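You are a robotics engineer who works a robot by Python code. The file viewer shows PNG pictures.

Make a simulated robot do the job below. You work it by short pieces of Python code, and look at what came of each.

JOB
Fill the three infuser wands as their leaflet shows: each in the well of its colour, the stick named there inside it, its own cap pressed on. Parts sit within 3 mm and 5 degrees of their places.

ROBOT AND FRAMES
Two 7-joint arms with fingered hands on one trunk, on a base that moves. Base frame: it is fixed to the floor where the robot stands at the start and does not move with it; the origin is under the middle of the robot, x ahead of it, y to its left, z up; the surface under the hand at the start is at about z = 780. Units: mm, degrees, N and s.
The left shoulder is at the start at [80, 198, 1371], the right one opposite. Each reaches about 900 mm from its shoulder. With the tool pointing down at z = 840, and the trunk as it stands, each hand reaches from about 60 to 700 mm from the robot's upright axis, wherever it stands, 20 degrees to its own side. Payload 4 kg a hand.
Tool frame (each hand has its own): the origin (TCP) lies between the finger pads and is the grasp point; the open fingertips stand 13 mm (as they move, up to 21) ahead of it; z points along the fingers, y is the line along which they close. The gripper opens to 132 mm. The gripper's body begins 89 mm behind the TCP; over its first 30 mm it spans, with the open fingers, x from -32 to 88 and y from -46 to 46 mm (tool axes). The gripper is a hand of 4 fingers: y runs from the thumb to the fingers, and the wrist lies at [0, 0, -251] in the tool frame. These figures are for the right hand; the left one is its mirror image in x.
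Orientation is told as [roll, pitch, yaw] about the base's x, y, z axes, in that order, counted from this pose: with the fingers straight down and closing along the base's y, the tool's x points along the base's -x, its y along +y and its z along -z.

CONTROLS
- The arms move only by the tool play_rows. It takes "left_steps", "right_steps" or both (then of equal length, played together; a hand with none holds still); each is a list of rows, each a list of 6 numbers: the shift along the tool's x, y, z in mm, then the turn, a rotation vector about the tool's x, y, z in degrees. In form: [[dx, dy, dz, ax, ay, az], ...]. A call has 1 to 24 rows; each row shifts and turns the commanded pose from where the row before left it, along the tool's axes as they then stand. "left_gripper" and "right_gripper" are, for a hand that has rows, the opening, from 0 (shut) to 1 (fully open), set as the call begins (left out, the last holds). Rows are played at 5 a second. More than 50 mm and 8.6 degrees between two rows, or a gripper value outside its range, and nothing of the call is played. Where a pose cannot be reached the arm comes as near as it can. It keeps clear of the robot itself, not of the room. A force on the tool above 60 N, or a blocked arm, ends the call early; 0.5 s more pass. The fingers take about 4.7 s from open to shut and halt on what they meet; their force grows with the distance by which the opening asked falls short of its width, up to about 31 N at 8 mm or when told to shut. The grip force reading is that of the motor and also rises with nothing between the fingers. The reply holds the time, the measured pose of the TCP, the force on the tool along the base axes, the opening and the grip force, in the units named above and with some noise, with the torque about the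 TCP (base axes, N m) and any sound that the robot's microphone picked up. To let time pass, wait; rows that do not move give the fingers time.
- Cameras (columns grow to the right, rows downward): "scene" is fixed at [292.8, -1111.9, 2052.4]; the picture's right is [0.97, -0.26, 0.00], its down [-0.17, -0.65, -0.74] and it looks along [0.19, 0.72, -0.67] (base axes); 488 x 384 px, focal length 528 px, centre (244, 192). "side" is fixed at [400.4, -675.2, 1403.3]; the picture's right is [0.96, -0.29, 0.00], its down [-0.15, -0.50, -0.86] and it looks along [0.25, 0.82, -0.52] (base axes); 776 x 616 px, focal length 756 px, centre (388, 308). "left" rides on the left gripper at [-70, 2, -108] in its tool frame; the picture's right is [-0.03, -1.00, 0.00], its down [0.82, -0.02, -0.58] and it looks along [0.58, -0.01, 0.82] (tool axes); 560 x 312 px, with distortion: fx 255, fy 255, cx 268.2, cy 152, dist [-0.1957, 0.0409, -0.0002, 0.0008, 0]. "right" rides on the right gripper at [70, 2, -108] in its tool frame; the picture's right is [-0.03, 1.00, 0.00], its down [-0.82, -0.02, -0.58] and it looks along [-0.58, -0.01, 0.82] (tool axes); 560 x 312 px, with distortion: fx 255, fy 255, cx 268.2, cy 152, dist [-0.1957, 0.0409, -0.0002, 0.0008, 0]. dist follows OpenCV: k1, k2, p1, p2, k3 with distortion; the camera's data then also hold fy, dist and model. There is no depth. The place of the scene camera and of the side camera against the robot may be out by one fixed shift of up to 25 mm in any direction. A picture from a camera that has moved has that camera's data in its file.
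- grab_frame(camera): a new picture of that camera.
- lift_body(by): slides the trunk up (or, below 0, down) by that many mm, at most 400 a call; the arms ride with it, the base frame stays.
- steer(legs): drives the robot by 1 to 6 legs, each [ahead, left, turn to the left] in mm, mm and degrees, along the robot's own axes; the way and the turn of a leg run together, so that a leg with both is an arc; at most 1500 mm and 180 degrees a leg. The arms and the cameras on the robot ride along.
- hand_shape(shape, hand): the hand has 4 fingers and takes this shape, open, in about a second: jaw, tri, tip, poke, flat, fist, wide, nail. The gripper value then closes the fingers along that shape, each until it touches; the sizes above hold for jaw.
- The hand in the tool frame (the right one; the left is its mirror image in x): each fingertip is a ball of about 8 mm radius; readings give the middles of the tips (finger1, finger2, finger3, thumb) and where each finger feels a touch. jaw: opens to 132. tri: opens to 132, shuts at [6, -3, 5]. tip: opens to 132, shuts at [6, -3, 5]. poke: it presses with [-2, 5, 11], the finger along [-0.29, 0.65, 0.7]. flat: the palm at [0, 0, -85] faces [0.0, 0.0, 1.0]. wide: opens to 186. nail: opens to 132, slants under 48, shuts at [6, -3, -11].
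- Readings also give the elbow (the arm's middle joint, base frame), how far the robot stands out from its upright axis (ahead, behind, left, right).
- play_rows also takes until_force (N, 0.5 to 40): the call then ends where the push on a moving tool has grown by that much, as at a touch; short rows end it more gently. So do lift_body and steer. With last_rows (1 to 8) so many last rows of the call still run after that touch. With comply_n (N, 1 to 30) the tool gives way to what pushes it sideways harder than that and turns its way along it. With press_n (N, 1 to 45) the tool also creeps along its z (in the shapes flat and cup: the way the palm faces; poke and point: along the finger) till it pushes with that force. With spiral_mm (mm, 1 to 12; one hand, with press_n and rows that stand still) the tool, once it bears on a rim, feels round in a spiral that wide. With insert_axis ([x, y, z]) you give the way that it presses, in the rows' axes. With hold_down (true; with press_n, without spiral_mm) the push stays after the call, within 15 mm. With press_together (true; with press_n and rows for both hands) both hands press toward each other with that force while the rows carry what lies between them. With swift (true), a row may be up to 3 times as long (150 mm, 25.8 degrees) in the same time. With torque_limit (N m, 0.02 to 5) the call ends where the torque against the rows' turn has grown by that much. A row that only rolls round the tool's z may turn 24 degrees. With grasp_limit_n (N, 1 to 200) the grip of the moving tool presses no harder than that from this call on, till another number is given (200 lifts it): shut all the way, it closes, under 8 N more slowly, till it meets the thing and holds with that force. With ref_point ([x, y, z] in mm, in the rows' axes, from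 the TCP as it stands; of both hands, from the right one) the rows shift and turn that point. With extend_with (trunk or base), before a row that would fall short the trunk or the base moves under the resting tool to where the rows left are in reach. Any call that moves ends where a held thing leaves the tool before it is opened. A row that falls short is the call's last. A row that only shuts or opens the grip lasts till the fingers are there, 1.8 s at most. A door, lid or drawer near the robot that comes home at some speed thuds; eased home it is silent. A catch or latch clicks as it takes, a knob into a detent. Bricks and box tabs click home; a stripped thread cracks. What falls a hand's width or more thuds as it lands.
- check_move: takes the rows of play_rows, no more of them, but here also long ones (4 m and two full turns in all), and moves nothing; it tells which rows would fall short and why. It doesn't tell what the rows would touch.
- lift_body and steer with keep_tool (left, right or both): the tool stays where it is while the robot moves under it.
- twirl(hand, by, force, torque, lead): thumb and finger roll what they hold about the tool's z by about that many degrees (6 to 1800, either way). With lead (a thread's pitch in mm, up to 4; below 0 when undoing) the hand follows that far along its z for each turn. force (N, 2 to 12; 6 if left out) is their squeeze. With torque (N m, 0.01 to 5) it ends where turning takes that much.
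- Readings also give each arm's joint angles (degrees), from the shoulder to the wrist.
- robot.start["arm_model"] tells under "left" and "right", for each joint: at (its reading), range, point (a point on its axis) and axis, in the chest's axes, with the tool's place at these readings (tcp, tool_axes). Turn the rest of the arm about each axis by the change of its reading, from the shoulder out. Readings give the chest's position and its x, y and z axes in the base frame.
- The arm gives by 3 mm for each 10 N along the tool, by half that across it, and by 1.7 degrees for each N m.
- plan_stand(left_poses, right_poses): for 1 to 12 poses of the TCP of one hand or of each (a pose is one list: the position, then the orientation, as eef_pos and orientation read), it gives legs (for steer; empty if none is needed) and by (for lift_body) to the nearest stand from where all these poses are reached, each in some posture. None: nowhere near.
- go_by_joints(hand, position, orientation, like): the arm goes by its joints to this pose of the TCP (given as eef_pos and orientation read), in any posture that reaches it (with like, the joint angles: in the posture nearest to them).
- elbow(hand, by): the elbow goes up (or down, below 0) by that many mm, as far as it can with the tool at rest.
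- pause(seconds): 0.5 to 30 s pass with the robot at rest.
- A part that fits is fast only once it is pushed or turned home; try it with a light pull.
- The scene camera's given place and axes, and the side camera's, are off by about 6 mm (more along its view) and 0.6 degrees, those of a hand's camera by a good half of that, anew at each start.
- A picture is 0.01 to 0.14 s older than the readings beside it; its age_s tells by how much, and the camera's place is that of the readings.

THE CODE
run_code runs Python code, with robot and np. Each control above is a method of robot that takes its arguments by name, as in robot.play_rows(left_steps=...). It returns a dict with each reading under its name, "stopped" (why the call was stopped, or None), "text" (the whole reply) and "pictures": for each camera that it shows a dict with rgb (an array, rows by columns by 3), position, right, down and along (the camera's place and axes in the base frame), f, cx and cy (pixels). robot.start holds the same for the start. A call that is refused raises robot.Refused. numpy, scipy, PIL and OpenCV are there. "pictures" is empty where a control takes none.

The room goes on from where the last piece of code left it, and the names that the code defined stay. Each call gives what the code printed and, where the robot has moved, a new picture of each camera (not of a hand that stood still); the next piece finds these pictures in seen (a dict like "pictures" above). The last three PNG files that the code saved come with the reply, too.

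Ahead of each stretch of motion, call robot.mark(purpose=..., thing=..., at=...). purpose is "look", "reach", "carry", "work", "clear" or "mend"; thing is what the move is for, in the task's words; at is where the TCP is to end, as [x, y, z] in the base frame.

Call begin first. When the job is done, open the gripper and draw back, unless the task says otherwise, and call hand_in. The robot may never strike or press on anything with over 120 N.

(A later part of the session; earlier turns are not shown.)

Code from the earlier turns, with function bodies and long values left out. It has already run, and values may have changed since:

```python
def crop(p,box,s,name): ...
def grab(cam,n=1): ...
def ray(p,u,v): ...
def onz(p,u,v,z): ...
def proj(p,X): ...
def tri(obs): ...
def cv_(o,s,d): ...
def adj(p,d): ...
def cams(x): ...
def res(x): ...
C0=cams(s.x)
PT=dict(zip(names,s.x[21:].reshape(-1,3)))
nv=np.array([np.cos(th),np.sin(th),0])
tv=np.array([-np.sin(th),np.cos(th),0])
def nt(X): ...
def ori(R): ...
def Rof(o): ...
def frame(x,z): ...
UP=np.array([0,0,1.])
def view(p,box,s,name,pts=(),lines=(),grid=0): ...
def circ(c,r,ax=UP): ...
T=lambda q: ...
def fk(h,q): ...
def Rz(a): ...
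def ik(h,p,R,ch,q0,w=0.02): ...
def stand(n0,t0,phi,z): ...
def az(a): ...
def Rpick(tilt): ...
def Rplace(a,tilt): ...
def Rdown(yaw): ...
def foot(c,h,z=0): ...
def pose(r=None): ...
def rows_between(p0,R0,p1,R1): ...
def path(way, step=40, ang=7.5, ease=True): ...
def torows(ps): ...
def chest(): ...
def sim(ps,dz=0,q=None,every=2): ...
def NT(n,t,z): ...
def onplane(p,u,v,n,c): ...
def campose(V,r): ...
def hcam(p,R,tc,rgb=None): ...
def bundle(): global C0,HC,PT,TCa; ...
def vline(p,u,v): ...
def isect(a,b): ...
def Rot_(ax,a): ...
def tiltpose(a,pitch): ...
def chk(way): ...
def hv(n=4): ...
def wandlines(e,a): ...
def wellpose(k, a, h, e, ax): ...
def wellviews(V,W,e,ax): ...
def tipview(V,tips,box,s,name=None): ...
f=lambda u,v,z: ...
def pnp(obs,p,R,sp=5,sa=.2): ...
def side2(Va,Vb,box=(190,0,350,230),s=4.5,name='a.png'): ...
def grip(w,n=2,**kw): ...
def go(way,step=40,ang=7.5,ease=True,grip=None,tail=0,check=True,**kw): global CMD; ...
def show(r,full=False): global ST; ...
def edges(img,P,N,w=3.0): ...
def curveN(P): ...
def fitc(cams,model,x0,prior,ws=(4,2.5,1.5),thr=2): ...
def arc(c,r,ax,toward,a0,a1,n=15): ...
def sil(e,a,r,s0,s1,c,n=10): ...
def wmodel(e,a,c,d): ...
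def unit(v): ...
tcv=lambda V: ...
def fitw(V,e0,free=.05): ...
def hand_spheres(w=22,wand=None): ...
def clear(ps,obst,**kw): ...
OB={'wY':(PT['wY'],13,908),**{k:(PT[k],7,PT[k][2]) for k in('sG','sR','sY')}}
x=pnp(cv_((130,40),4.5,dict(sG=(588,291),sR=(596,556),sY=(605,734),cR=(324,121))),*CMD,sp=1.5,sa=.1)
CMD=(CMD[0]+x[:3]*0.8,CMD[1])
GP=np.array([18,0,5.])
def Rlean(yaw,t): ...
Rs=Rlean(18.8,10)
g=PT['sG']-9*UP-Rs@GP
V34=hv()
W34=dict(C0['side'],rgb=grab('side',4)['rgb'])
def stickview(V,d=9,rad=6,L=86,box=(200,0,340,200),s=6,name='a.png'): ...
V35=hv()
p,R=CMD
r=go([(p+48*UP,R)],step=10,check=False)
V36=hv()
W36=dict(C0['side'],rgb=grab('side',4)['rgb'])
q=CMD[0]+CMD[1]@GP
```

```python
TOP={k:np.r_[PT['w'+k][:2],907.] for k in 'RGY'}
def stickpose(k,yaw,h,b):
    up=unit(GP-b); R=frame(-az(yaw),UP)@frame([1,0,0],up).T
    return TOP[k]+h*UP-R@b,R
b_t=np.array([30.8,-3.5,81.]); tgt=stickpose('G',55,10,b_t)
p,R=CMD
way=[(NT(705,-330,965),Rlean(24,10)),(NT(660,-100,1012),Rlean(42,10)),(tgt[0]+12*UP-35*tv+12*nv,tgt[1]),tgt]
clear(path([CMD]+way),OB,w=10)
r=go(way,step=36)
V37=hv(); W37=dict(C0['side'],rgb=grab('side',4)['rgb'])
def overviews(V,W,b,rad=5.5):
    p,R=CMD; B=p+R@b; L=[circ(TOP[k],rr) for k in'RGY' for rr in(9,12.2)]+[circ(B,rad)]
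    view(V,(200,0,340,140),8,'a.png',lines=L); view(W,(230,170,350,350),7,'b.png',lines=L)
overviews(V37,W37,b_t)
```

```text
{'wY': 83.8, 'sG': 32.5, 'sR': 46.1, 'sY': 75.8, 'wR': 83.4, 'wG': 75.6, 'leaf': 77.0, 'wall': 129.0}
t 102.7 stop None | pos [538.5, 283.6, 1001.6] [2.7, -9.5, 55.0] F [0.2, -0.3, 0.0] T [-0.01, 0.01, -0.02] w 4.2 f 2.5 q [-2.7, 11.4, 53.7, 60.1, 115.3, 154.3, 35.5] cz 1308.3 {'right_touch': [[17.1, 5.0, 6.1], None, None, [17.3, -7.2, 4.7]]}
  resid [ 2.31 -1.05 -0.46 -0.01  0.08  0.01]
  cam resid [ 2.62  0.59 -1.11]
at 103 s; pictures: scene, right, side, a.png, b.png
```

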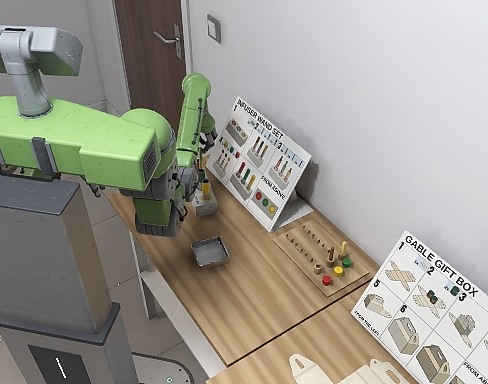

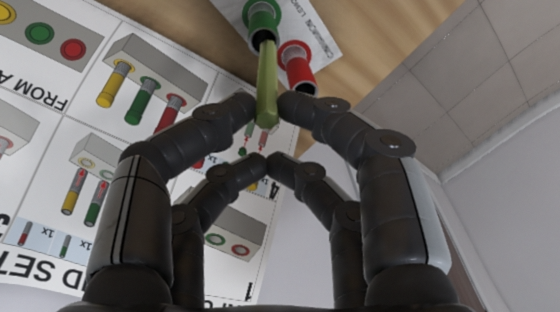

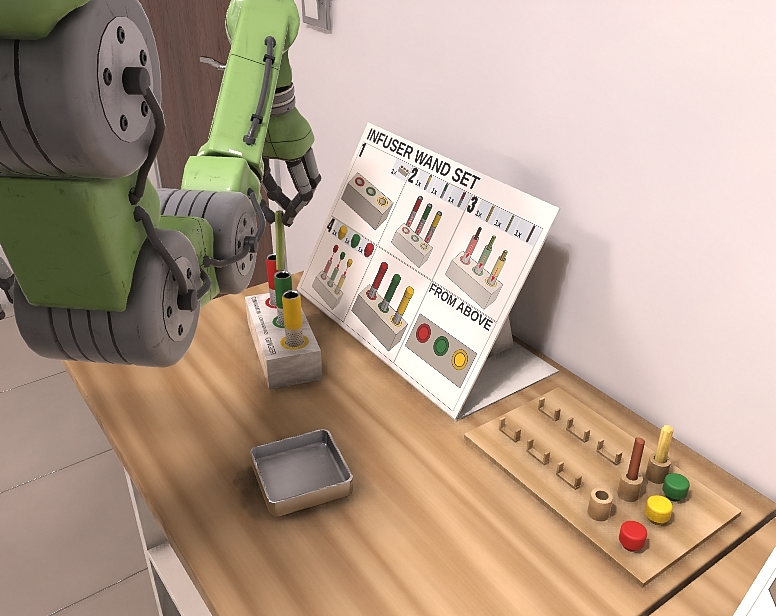

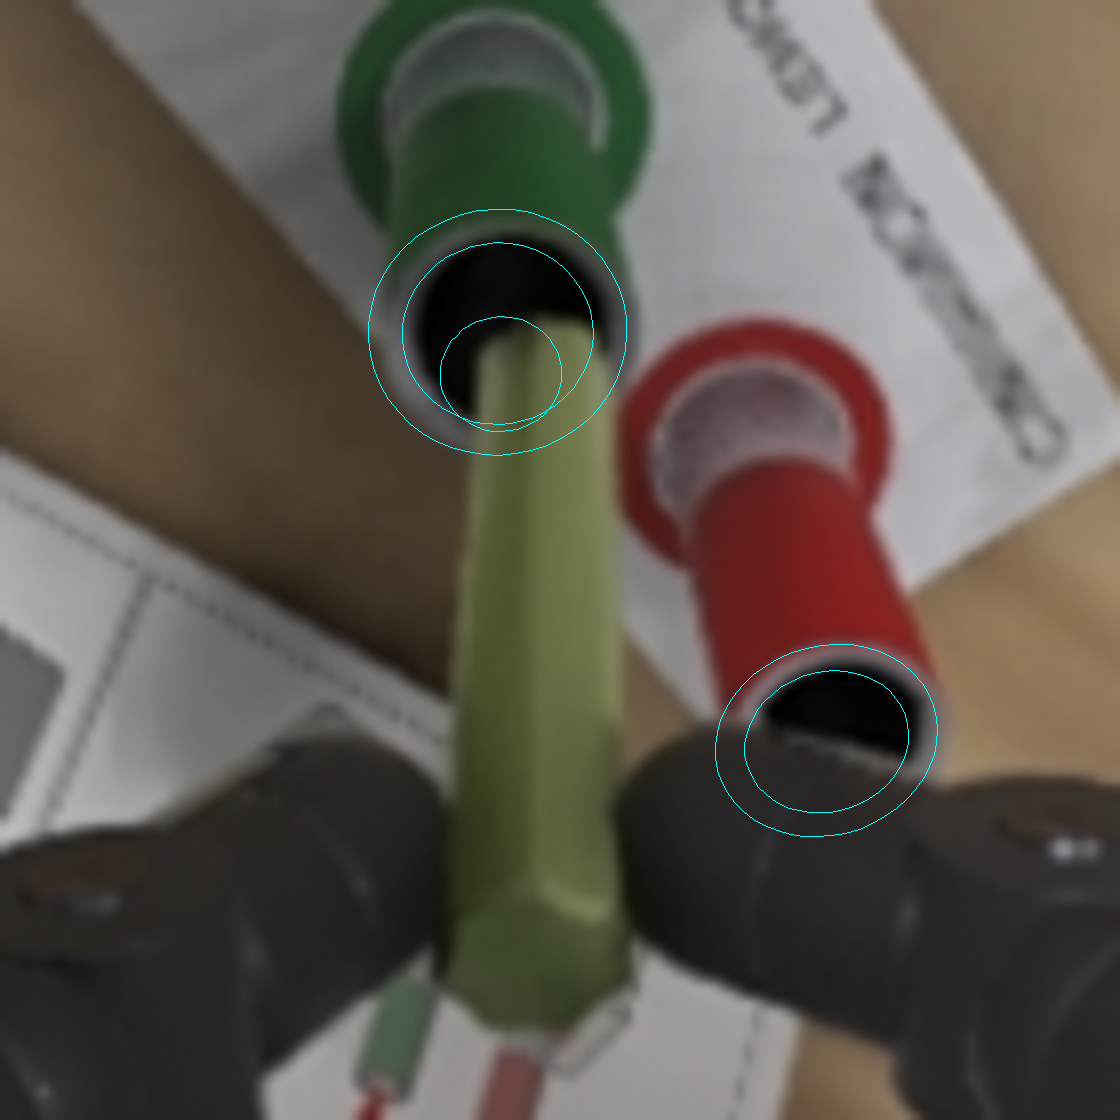

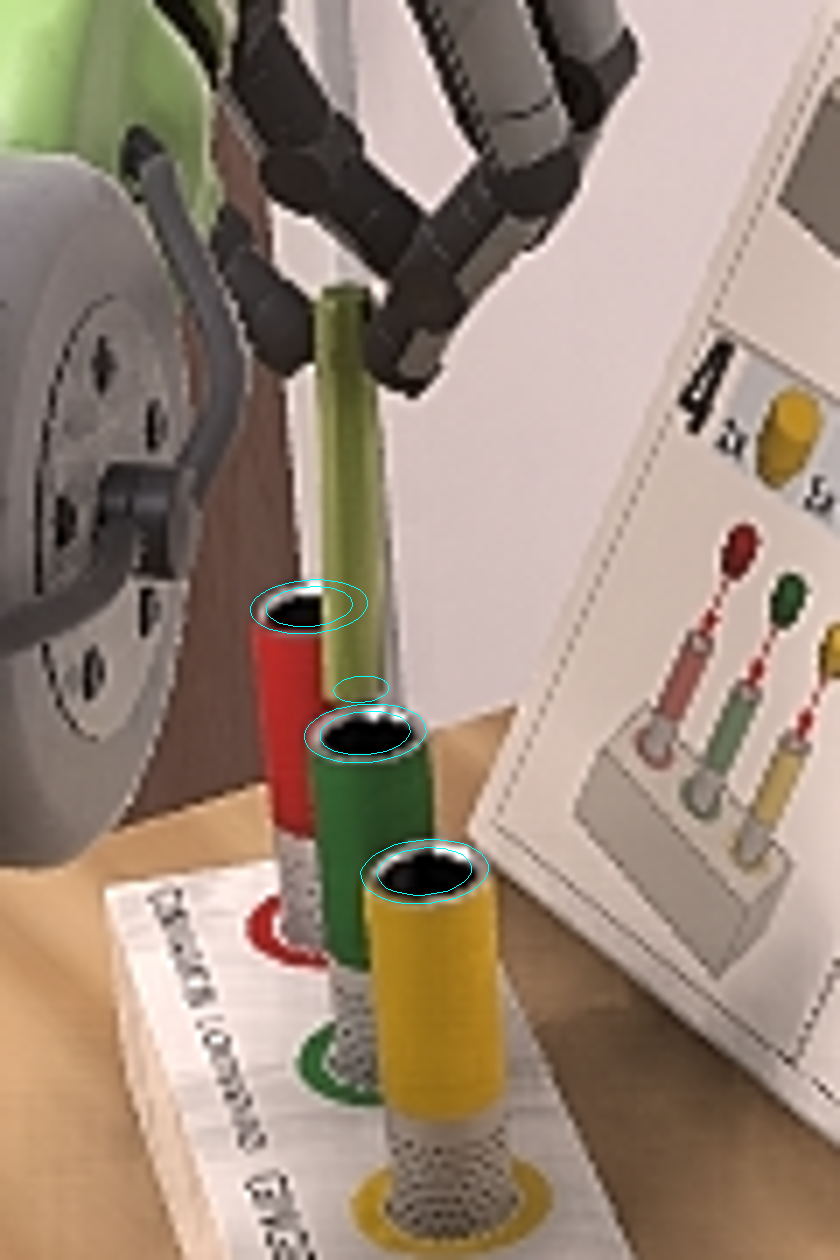

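```python
def stick_in(V,k,uvw,uvs,box=(200,0),s=8,yaw=55,h=10):
    Wc=onz(V,box[0]+uvw[0]/s,box[1]+uvw[1]/s,907); Sb=onz(V,box[0]+uvs[0]/s,box[1]+uvs[1]/s,907+h)
    d=(Wc-Sb)*[1,1,0]; print('wand',Wc-TOP[k],'corr',d)
    p,R=CMD; Re=Rlean(yaw,10); pe=Wc+11.5*UP-Re@GP
    return go([(p+d-4*UP,R),(p+d-22*UP,R),(pe,Re)],step=5,until_force=2.5,check=False)
r=stick_in(V37,'G',(511,326),(543,374))
V38=hv(); W38=dict(C0['side'],rgb=grab('side',4)['rgb']); overviews(V38,W38,GP)
```

```text
wand [-1.55 -0.02  0.  ] corr [ 1.53 -2.23 -0.  ]
t 106.5 stop None | pos [536.0, 283.6, 925.9] [0.1, -9.9, 54.7] F [0.0, 0.3, -0.1] T [0.0, 0.02, 0.03] w 4.2 f 3.1 q [-4.3, 11.3, 38.6, 68.5, 124.5, 139.1, 48.4] cz 1308.3 {'right_touch': [[16.6, 5.1, 6.3], None, None, [15.9, -6.5, 4.5]]}
  resid [ 1.59 -1.11 -0.65 -0.03  0.14 -0.28]
  cam resid [ 2.05  0.96 -1.23]
at 107 s; pictures: scene, right, side, a.png, b.png
```

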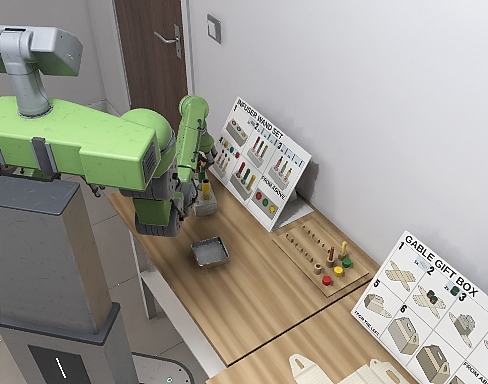

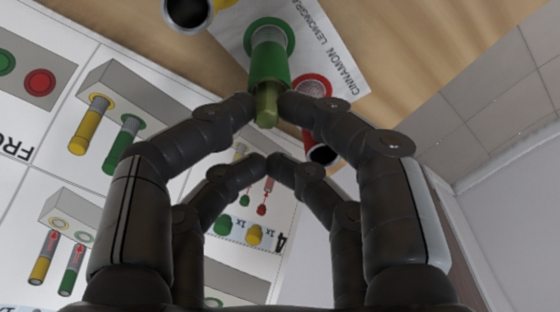

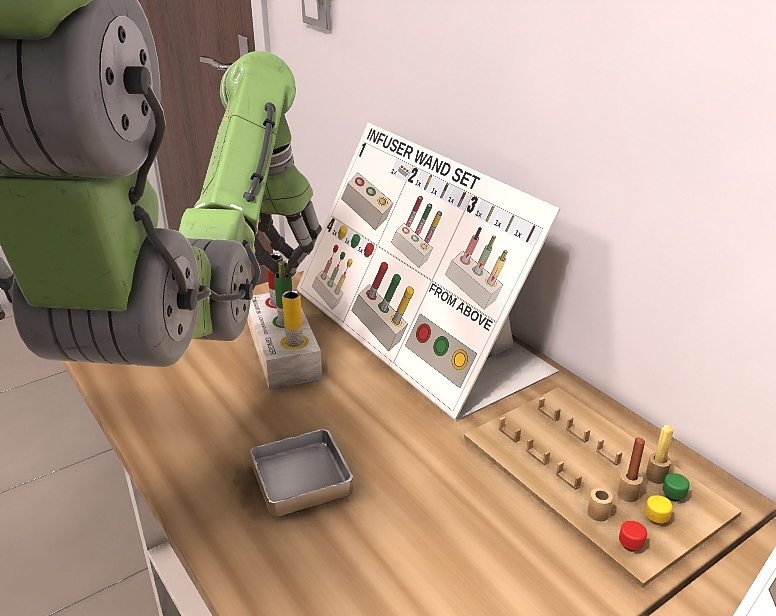

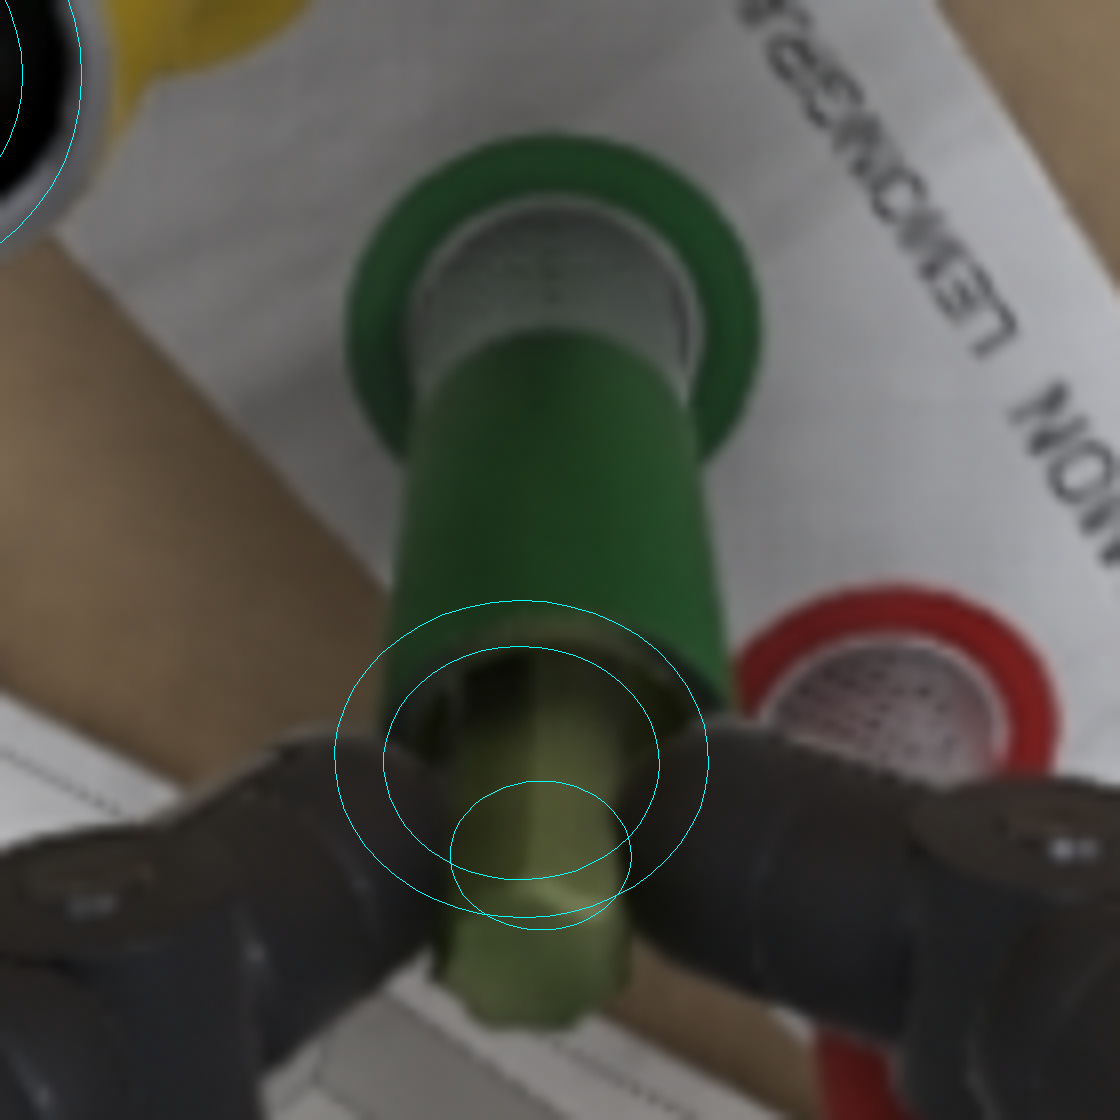

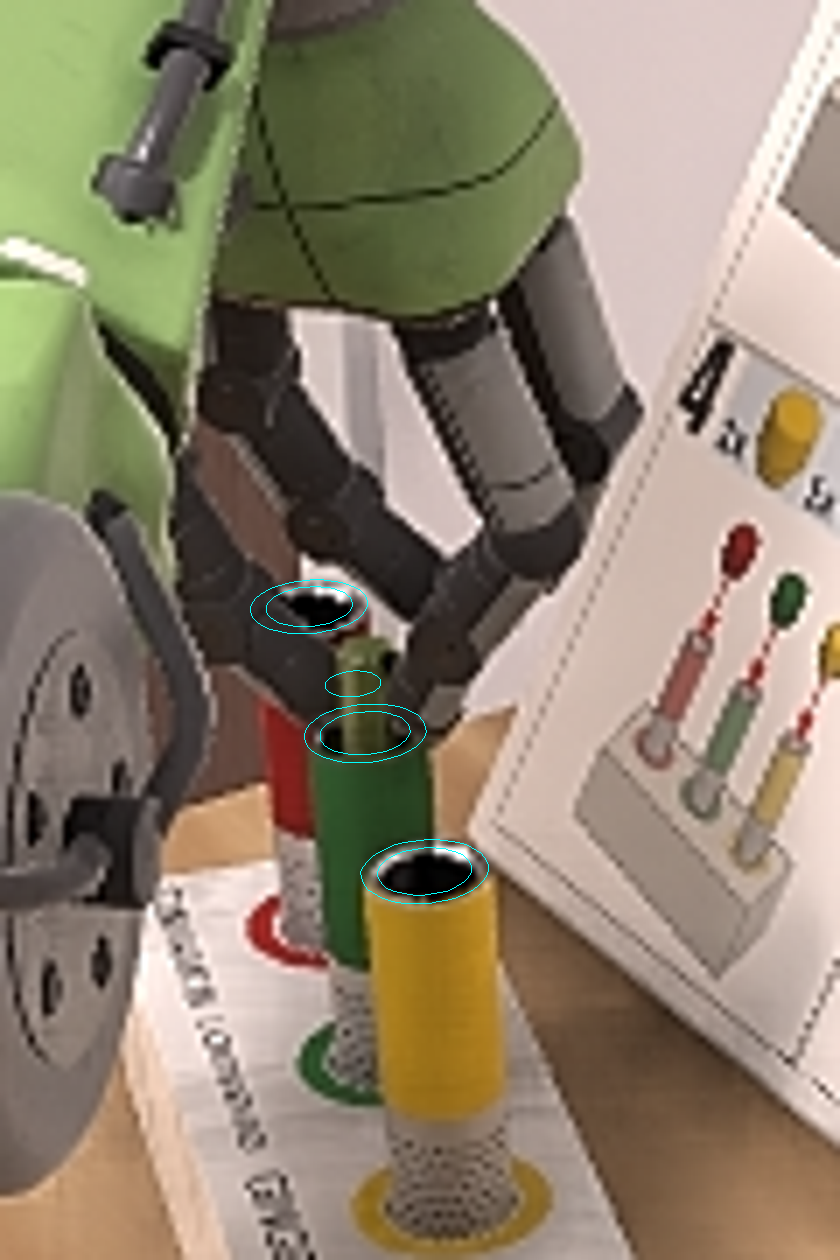

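```python
CMD=(CMD[0]+[1.7,-1.0,-0.4],CMD[1]); p,R=CMD
robot.mark(purpose='clear',thing='lemongrass stick',at=list(map(float,p+30*UP)))
r=grip(22,1)
V39=hv(); crop(V39,(200,0,340,160),6,'b.png')
g=PT['sR']-9*UP-Rs@GP
robot.mark(purpose='reach',thing='cinnamon stick',at=list(map(float,g)))
way=[(p+28*UP-6*tv,R),(NT(665,-90,965),Rlean(42,10)),(g+62*UP+45*tv-10*nv,Rlean(21,10)),(g+26*UP,Rs)]
assert clear(path([way[0]]+way[1:]),OB,w=22)>5
r=go(way,step=36)
V40=hv()
view(V40,(180,0,360,200),5,'a.png',pts=[PT[k] for k in('sR','sY','cR','cY','cG')])
```

```text
t 107.7 stop None | pos [536.2, 283.6, 926.2] [0.1, -10.0, 54.7] F [0.3, 0.4, 0.6] T [-0.01, -0.01, 0.02] w 19.8 f 0.0 q [-4.3, 11.3, 38.6, 68.5, 124.5, 139.1, 48.3] cz 1308.3 {'right_mean force': [-0.06, 0.05, 0.03]}
  tips [[18.4, 19.6, 5.9], [-17.9, 18.4, 6.3], [-17.8, -18.6, 5.4], [19.6, -18.9, 5.0]]
  cam resid [ 0.45  1.96 -0.53]
{'wY': 36.6, 'sG': 37.2, 'sR': 10.8, 'sY': 24.8, 'wR': 39.0, 'wG': 28.9, 'leaf': 36.2, 'wall': 77.9}
t 112.2 stop None | pos [856.7, -139.9, 896.3] [0.2, -10.1, 18.8] F [0.6, 0.2, 0.3] T [0.01, 0.01, 0.02] w 19.8 f 0.2 q [59.2, 14.1, 33.8, 65.1, 135.8, 129.8, 29.2] cz 1306.9 {}
  resid [-1.17  0.04  2.17  0.22 -0.03  0.03]
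  cam resid [-1.7   0.98  0.89]
at 112 s; pictures: scene, right, side, b.png, a.png
```

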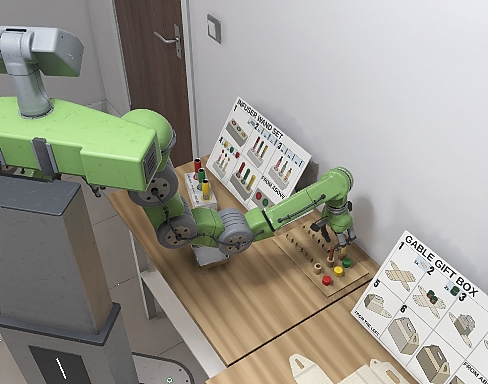

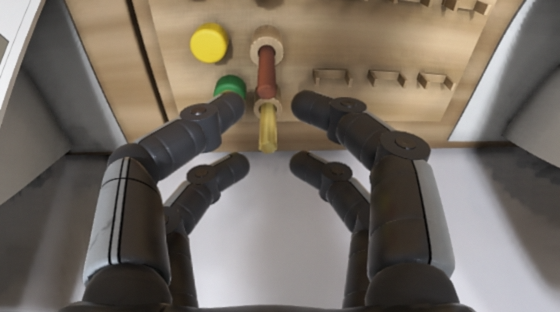

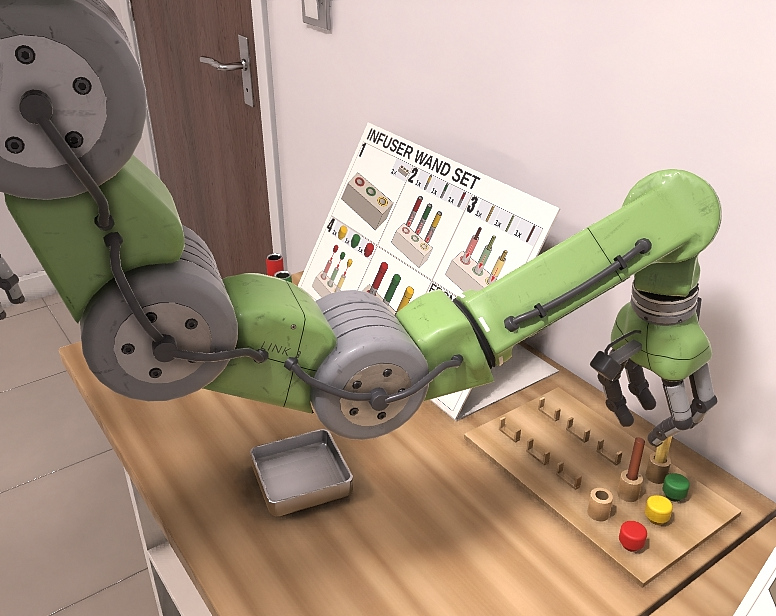

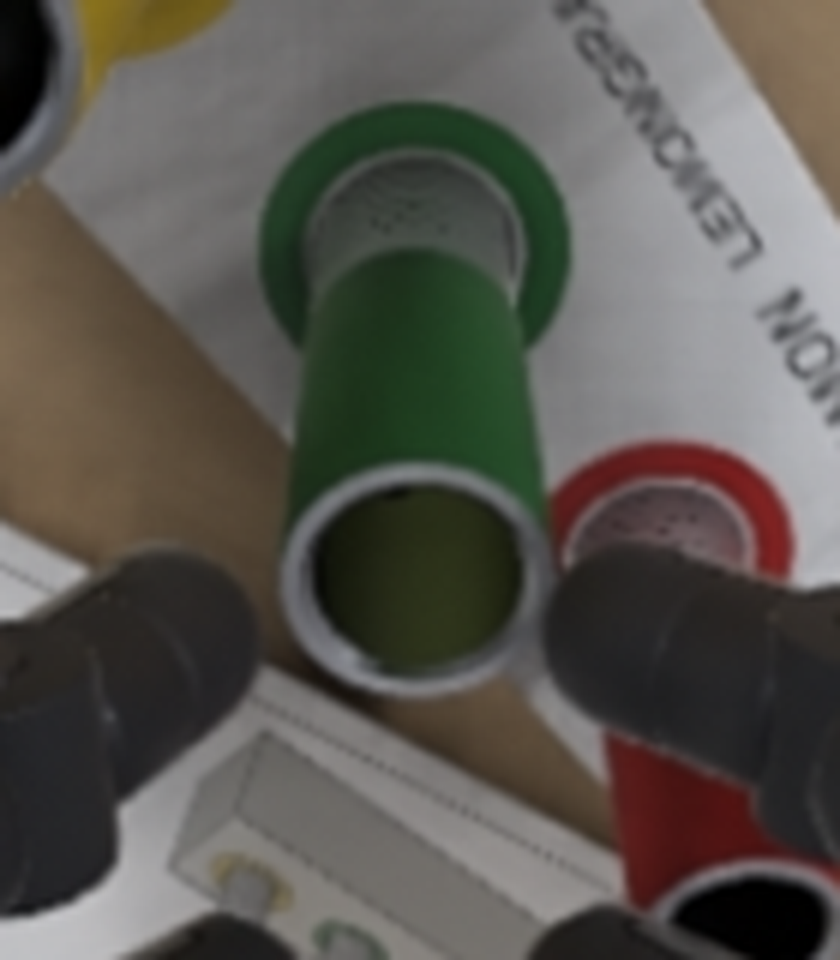

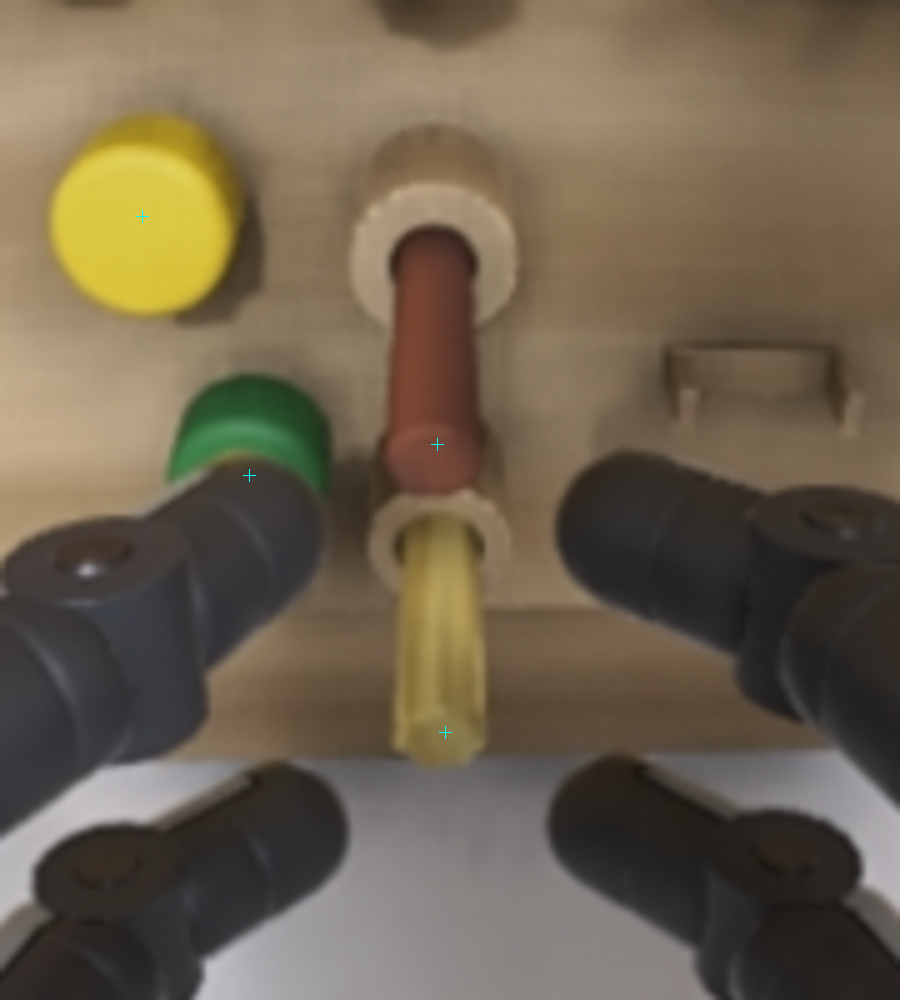

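```python
x=pnp(cv_((180,0),5,dict(sR=(434,456),sY=(441,737),cY=(142,228))),*CMD,sp=1.5,sa=.1)
CMD=(CMD[0]+x[:3],CMD[1])
r=go([(g+15*UP,Rs),(g,Rs)],step=8,until_force=4,check=False)
V41=hv(); stickview(V41,rad=5.2,L=80)
```

```text
pnp [-1.85 -0.1   0.67  0.    0.01 -0.  ] [-0.11 -0.06  0.19  0.28 -0.02 -0.3 ]
t 113.9 stop None | pos [859.8, -140.4, 868.9] [0.2, -10.1, 18.8] F [0.3, -0.2, -0.4] T [-0.01, -0.03, -0.02] w 19.8 f 0.1 q [59.2, 15.1, 29.6, 64.4, 139.8, 123.4, 32.9] cz 1306.9 {}
  resid [ 1.93 -0.46  0.77  0.22 -0.03  0.03]
  cam resid [ 2.1  -0.52 -0.21]
at 114 s; pictures: scene, right, side, a.png
```

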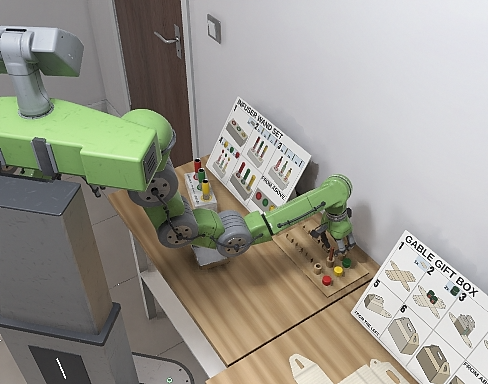

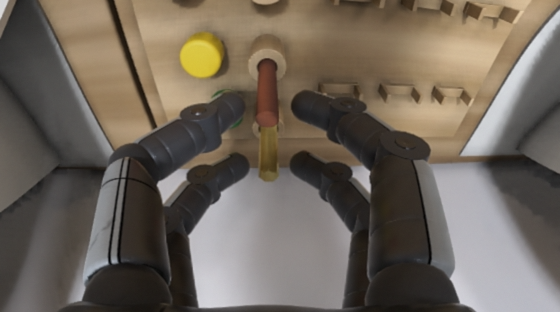

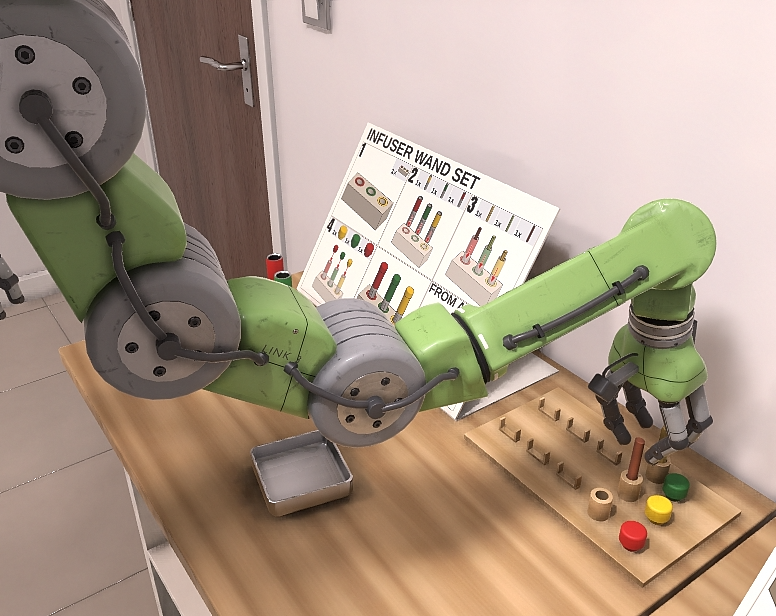

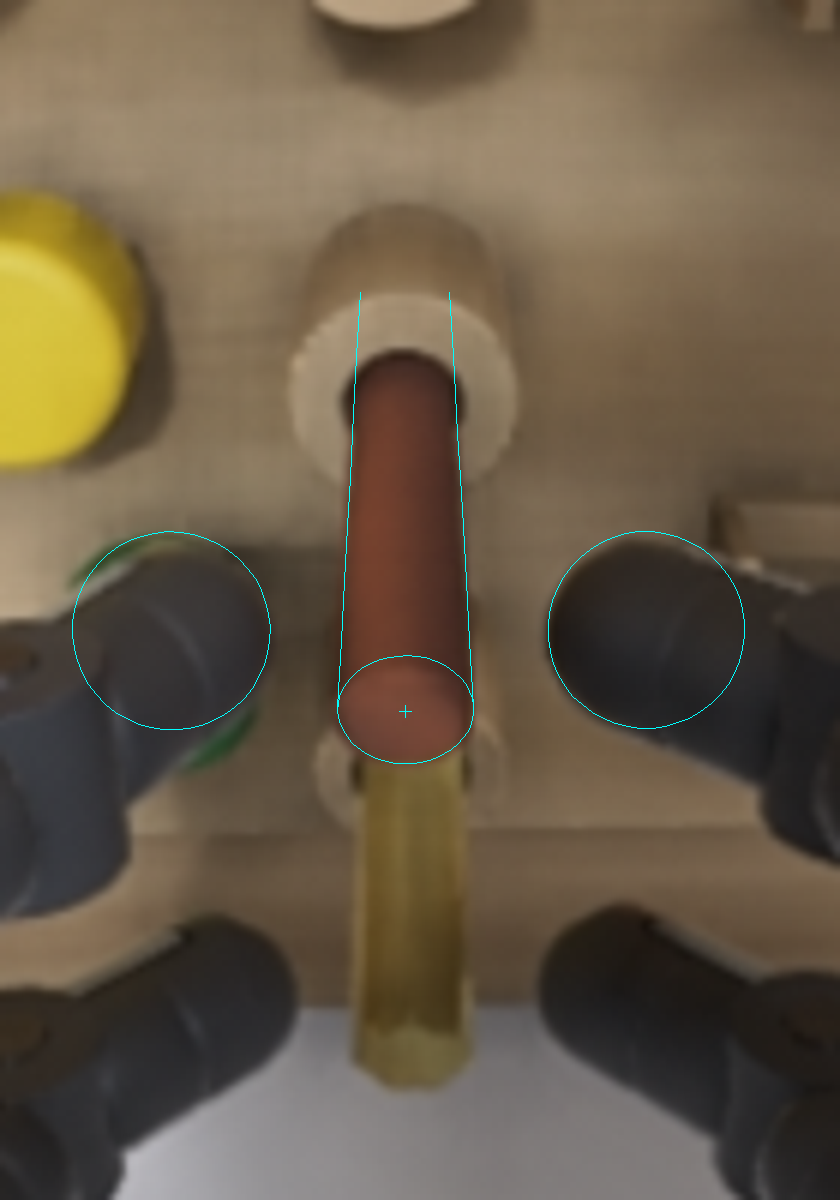

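```python
r=grip(0,2,grasp_limit_n=3)
t=r.get('right_touch'); assert t and t[0] and t[3] and abs(t[0][0]-17.7)<2 and abs(t[3][0]-17.7)<2
OB.pop('sG'); OB.pop('sR')
b_t=GP+71*np.array([np.sin(np.radians(10)),0,np.cos(np.radians(10))]); tgt=stickpose('R',55,10,b_t); tgt=(tgt[0]+[-1.5,0.3,0],tgt[1])
robot.mark(purpose='carry',thing='cinnamon stick',at=list(map(float,tgt[0]-70*UP)))
p,R=CMD
r=go([(p+42*UP,R)],step=10,check=False)
V42=hv(); stickview(V42,rad=5.2,L=80,name='c.png')
assert not r['stopped']
way=[(NT(735,-330,960),Rlean(24,10)),(NT(680,-80,1006),Rlean(42,10)),(tgt[0]+12*UP-35*tv+12*nv,tgt[1]),tgt]
assert clear(path([CMD]+way),OB,w=10)>5
r=go(way,step=36)
V43=hv(); W43=dict(C0['side'],rgb=grab('side',4)['rgb']); overviews(V43,W43,b_t,5.2)
```

```text
t 115.1 stop None | pos [859.9, -140.7, 869.1] [0.1, -10.1, 18.8] F [0.1, -0.4, 0.4] T [0.02, -0.03, -0.01] w 1.4 f 3.1 q [59.3, 15.1, 29.6, 64.5, 139.8, 123.4, 32.8] cz 1306.9 {'right_mean force': [-0.1, 0.1, 0.22], 'right_touch': [[17.9, 7.7, 6.3], None, None, [18.3, -4.2, 6.3]]}
  tips [[18.0, 13.5, 6.5], [-17.7, 6.0, 3.8], [-17.9, -7.0, 4.0], [18.2, -10.1, 6.4]]
t 116.7 stop None | pos [860.3, -140.9, 909.3] [0.2, -10.1, 18.8] F [0.4, -0.6, -0.7] T [0.0, 0.05, 0.02] w 0.8 f 2.9 q [59.3, 14.9, 35.2, 64.5, 134.2, 132.3, 27.5] cz 1306.9 {'right_touch': [[18.0, 7.0, 5.9], None, None, [17.8, -4.6, 6.0]]}
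  resid [ 2.43 -0.96 -0.83  0.22 -0.03  0.03]
  cam resid [ 0.9  -1.42  0.09]
{'wY': 93.5, 'sY': 41.5, 'wR': 70.0, 'wG': 78.7, 'leaf': 54.9, 'wall': 80.1}
t 120.8 stop None | pos [532.5, 342.9, 995.4] [0.1, -9.7, 54.8] F [-0.3, 0.9, 0.6] T [-0.03, 0.01, 0.0] w 0.8 f 3.1 q [-7.1, 29.8, 31.1, 61.5, 116.7, 148.3, 43.5] cz 1307.9 {'right_touch': [[17.9, 7.3, 6.3], None, None, [18.1, -3.9, 6.9]]}
  resid [-0.46 -0.08 -0.65 -0.19  0.25 -0.18]
  cam resid [ 0.21  1.19 -0.23]
at 121 s; pictures: scene, right, side, c.png, a.png, b.png
```

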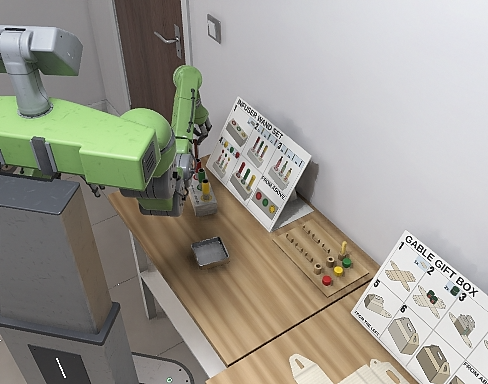

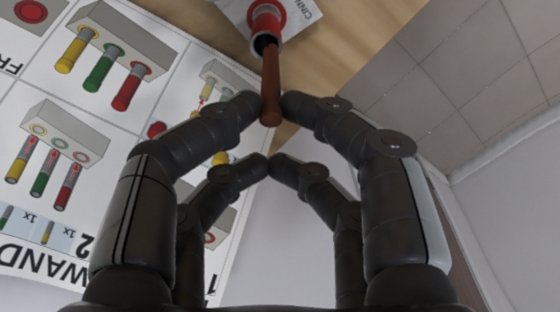

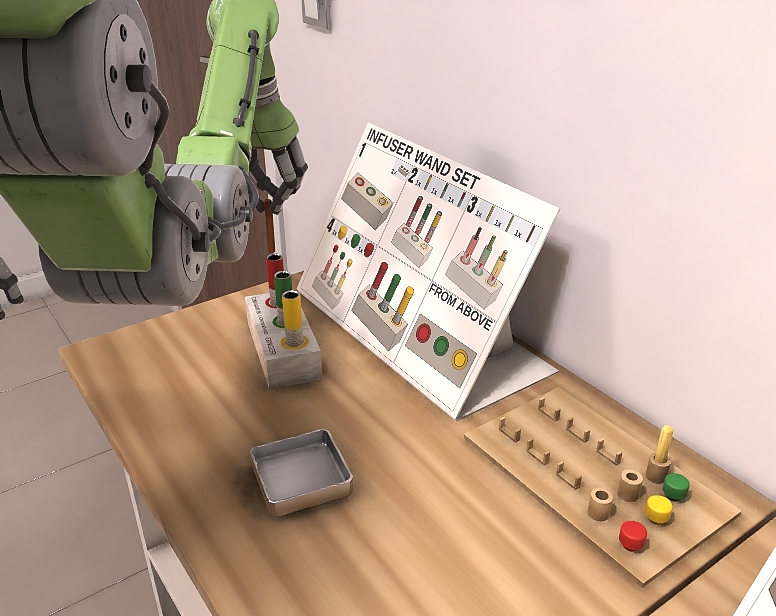

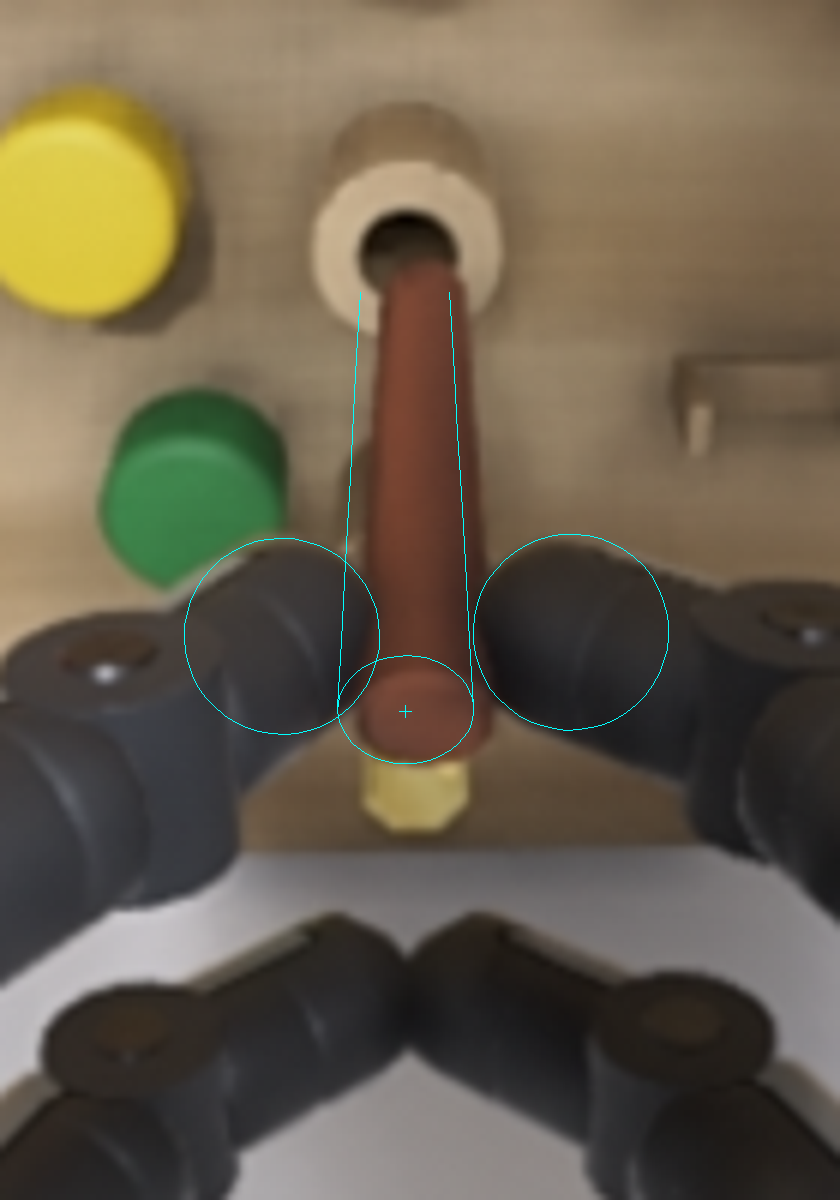

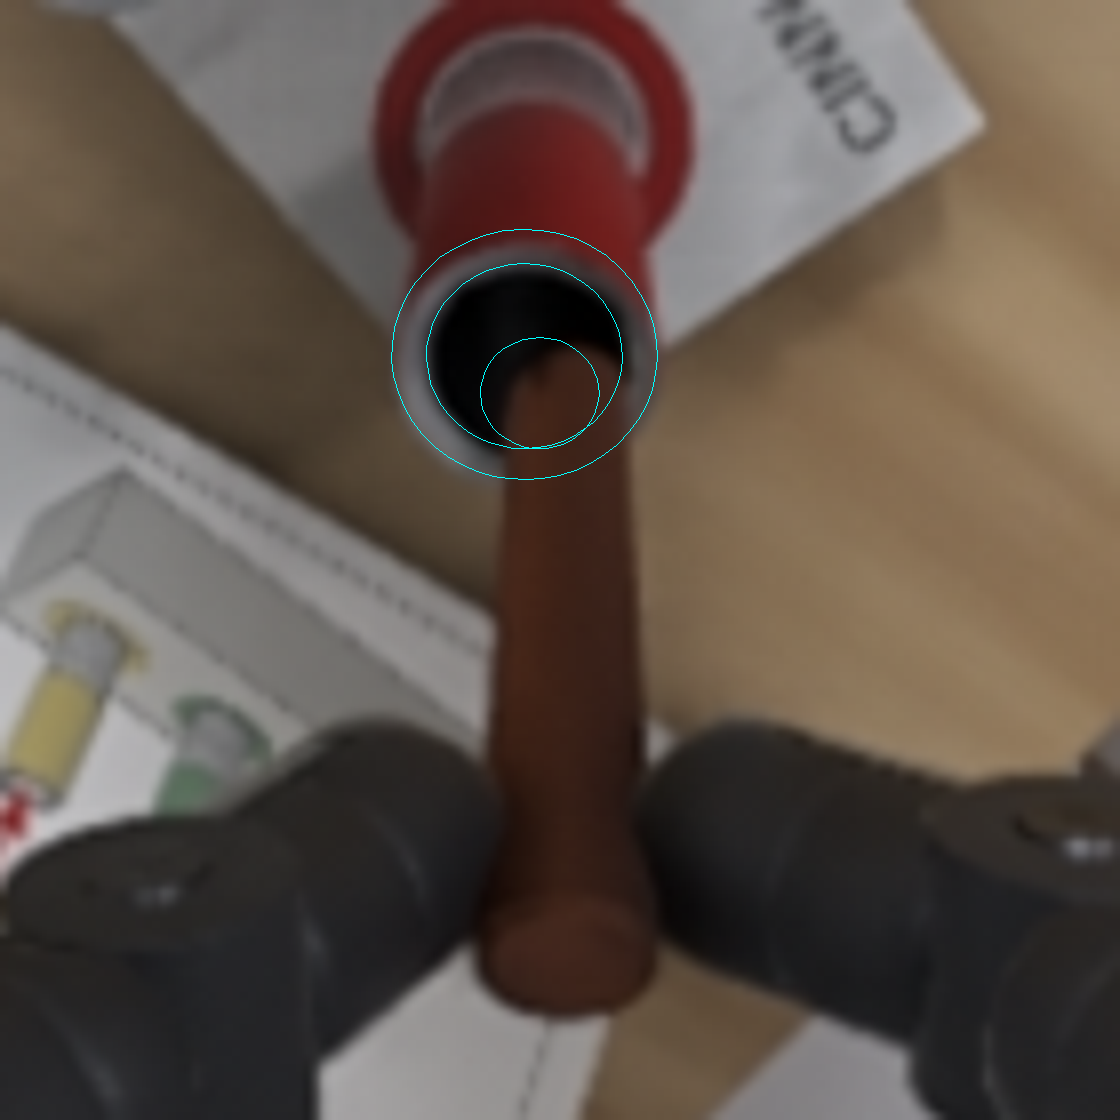

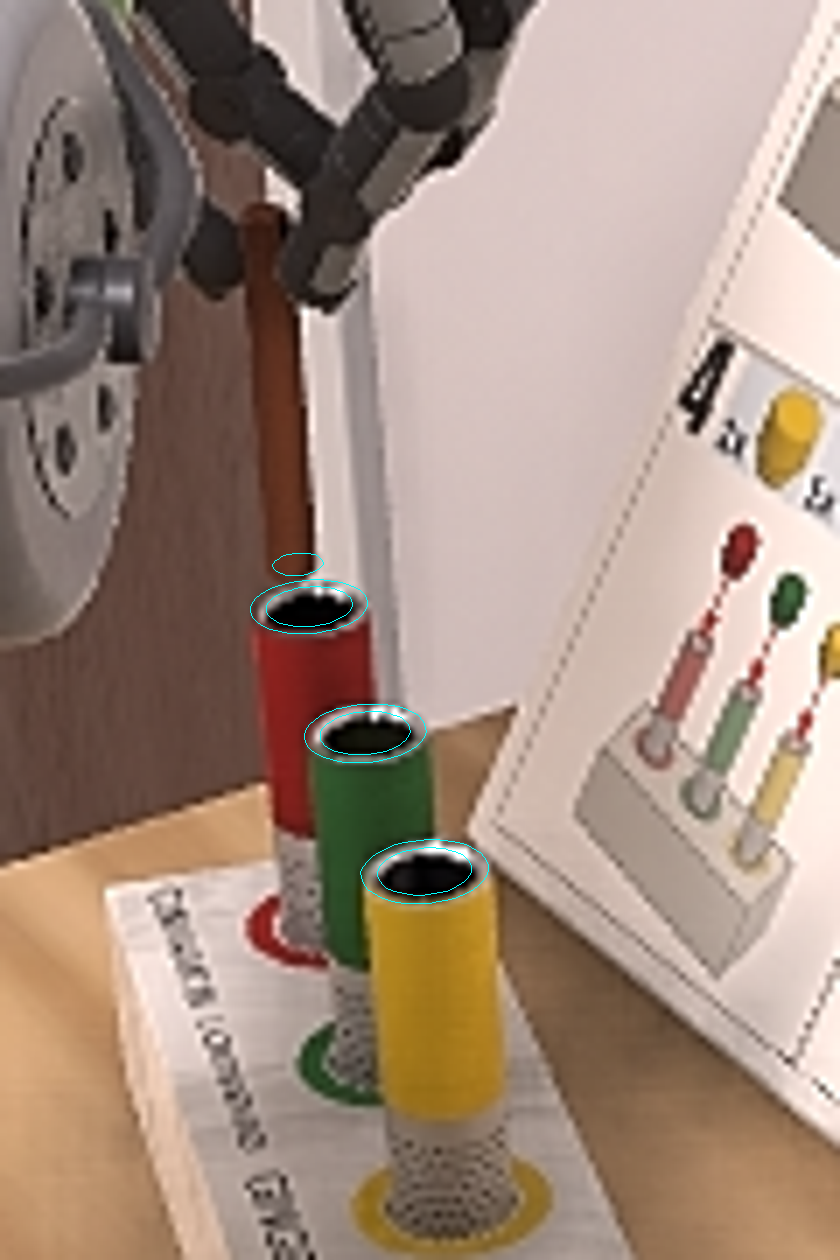

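```python
def stick_in(V,k,uvw,uvs,box=(200,0),s=8,h=10):
    Wc=onz(V,box[0]+uvw[0]/s,box[1]+uvw[1]/s,907); Sb=onz(V,box[0]+uvs[0]/s,box[1]+uvs[1]/s,907+h)
    d=(Wc-Sb)*[1,1,0]; print('wand',Wc-TOP[k],'corr',d)
    p,R=CMD; pe=p+d; pe[2]=907+12-(R@GP)[2]
    return go([(p+d-4*UP,R),(pe,R)],step=5,until_force=2.5,check=False)
r=stick_in(V43,'R',(528,365),(567,396))
V44=hv(); W44=dict(C0['side'],rgb=grab('side',4)['rgb']); overviews(V44,W44,GP)
```

```text
wand [0.13 0.7  0.  ] corr [ 3.45 -1.16 -0.  ]
t 125.0 stop None | pos [538.2, 340.2, 927.2] [0.2, -9.8, 54.8] F [-0.3, -0.5, -0.7] T [-0.01, -0.01, 0.0] w 0.8 f 2.9 q [-6.5, 29.1, 20.6, 65.3, 128.3, 133.3, 54.5] cz 1307.9 {'right_touch': [[17.5, 7.3, 6.3], None, None, [18.0, -3.6, 6.1]]}
  resid [ 1.79 -1.62  0.15 -0.05  0.28 -0.17]
  cam resid [ 2.36  0.95 -0.63]
at 125 s; pictures: scene, right, side, a.png, b.png
```

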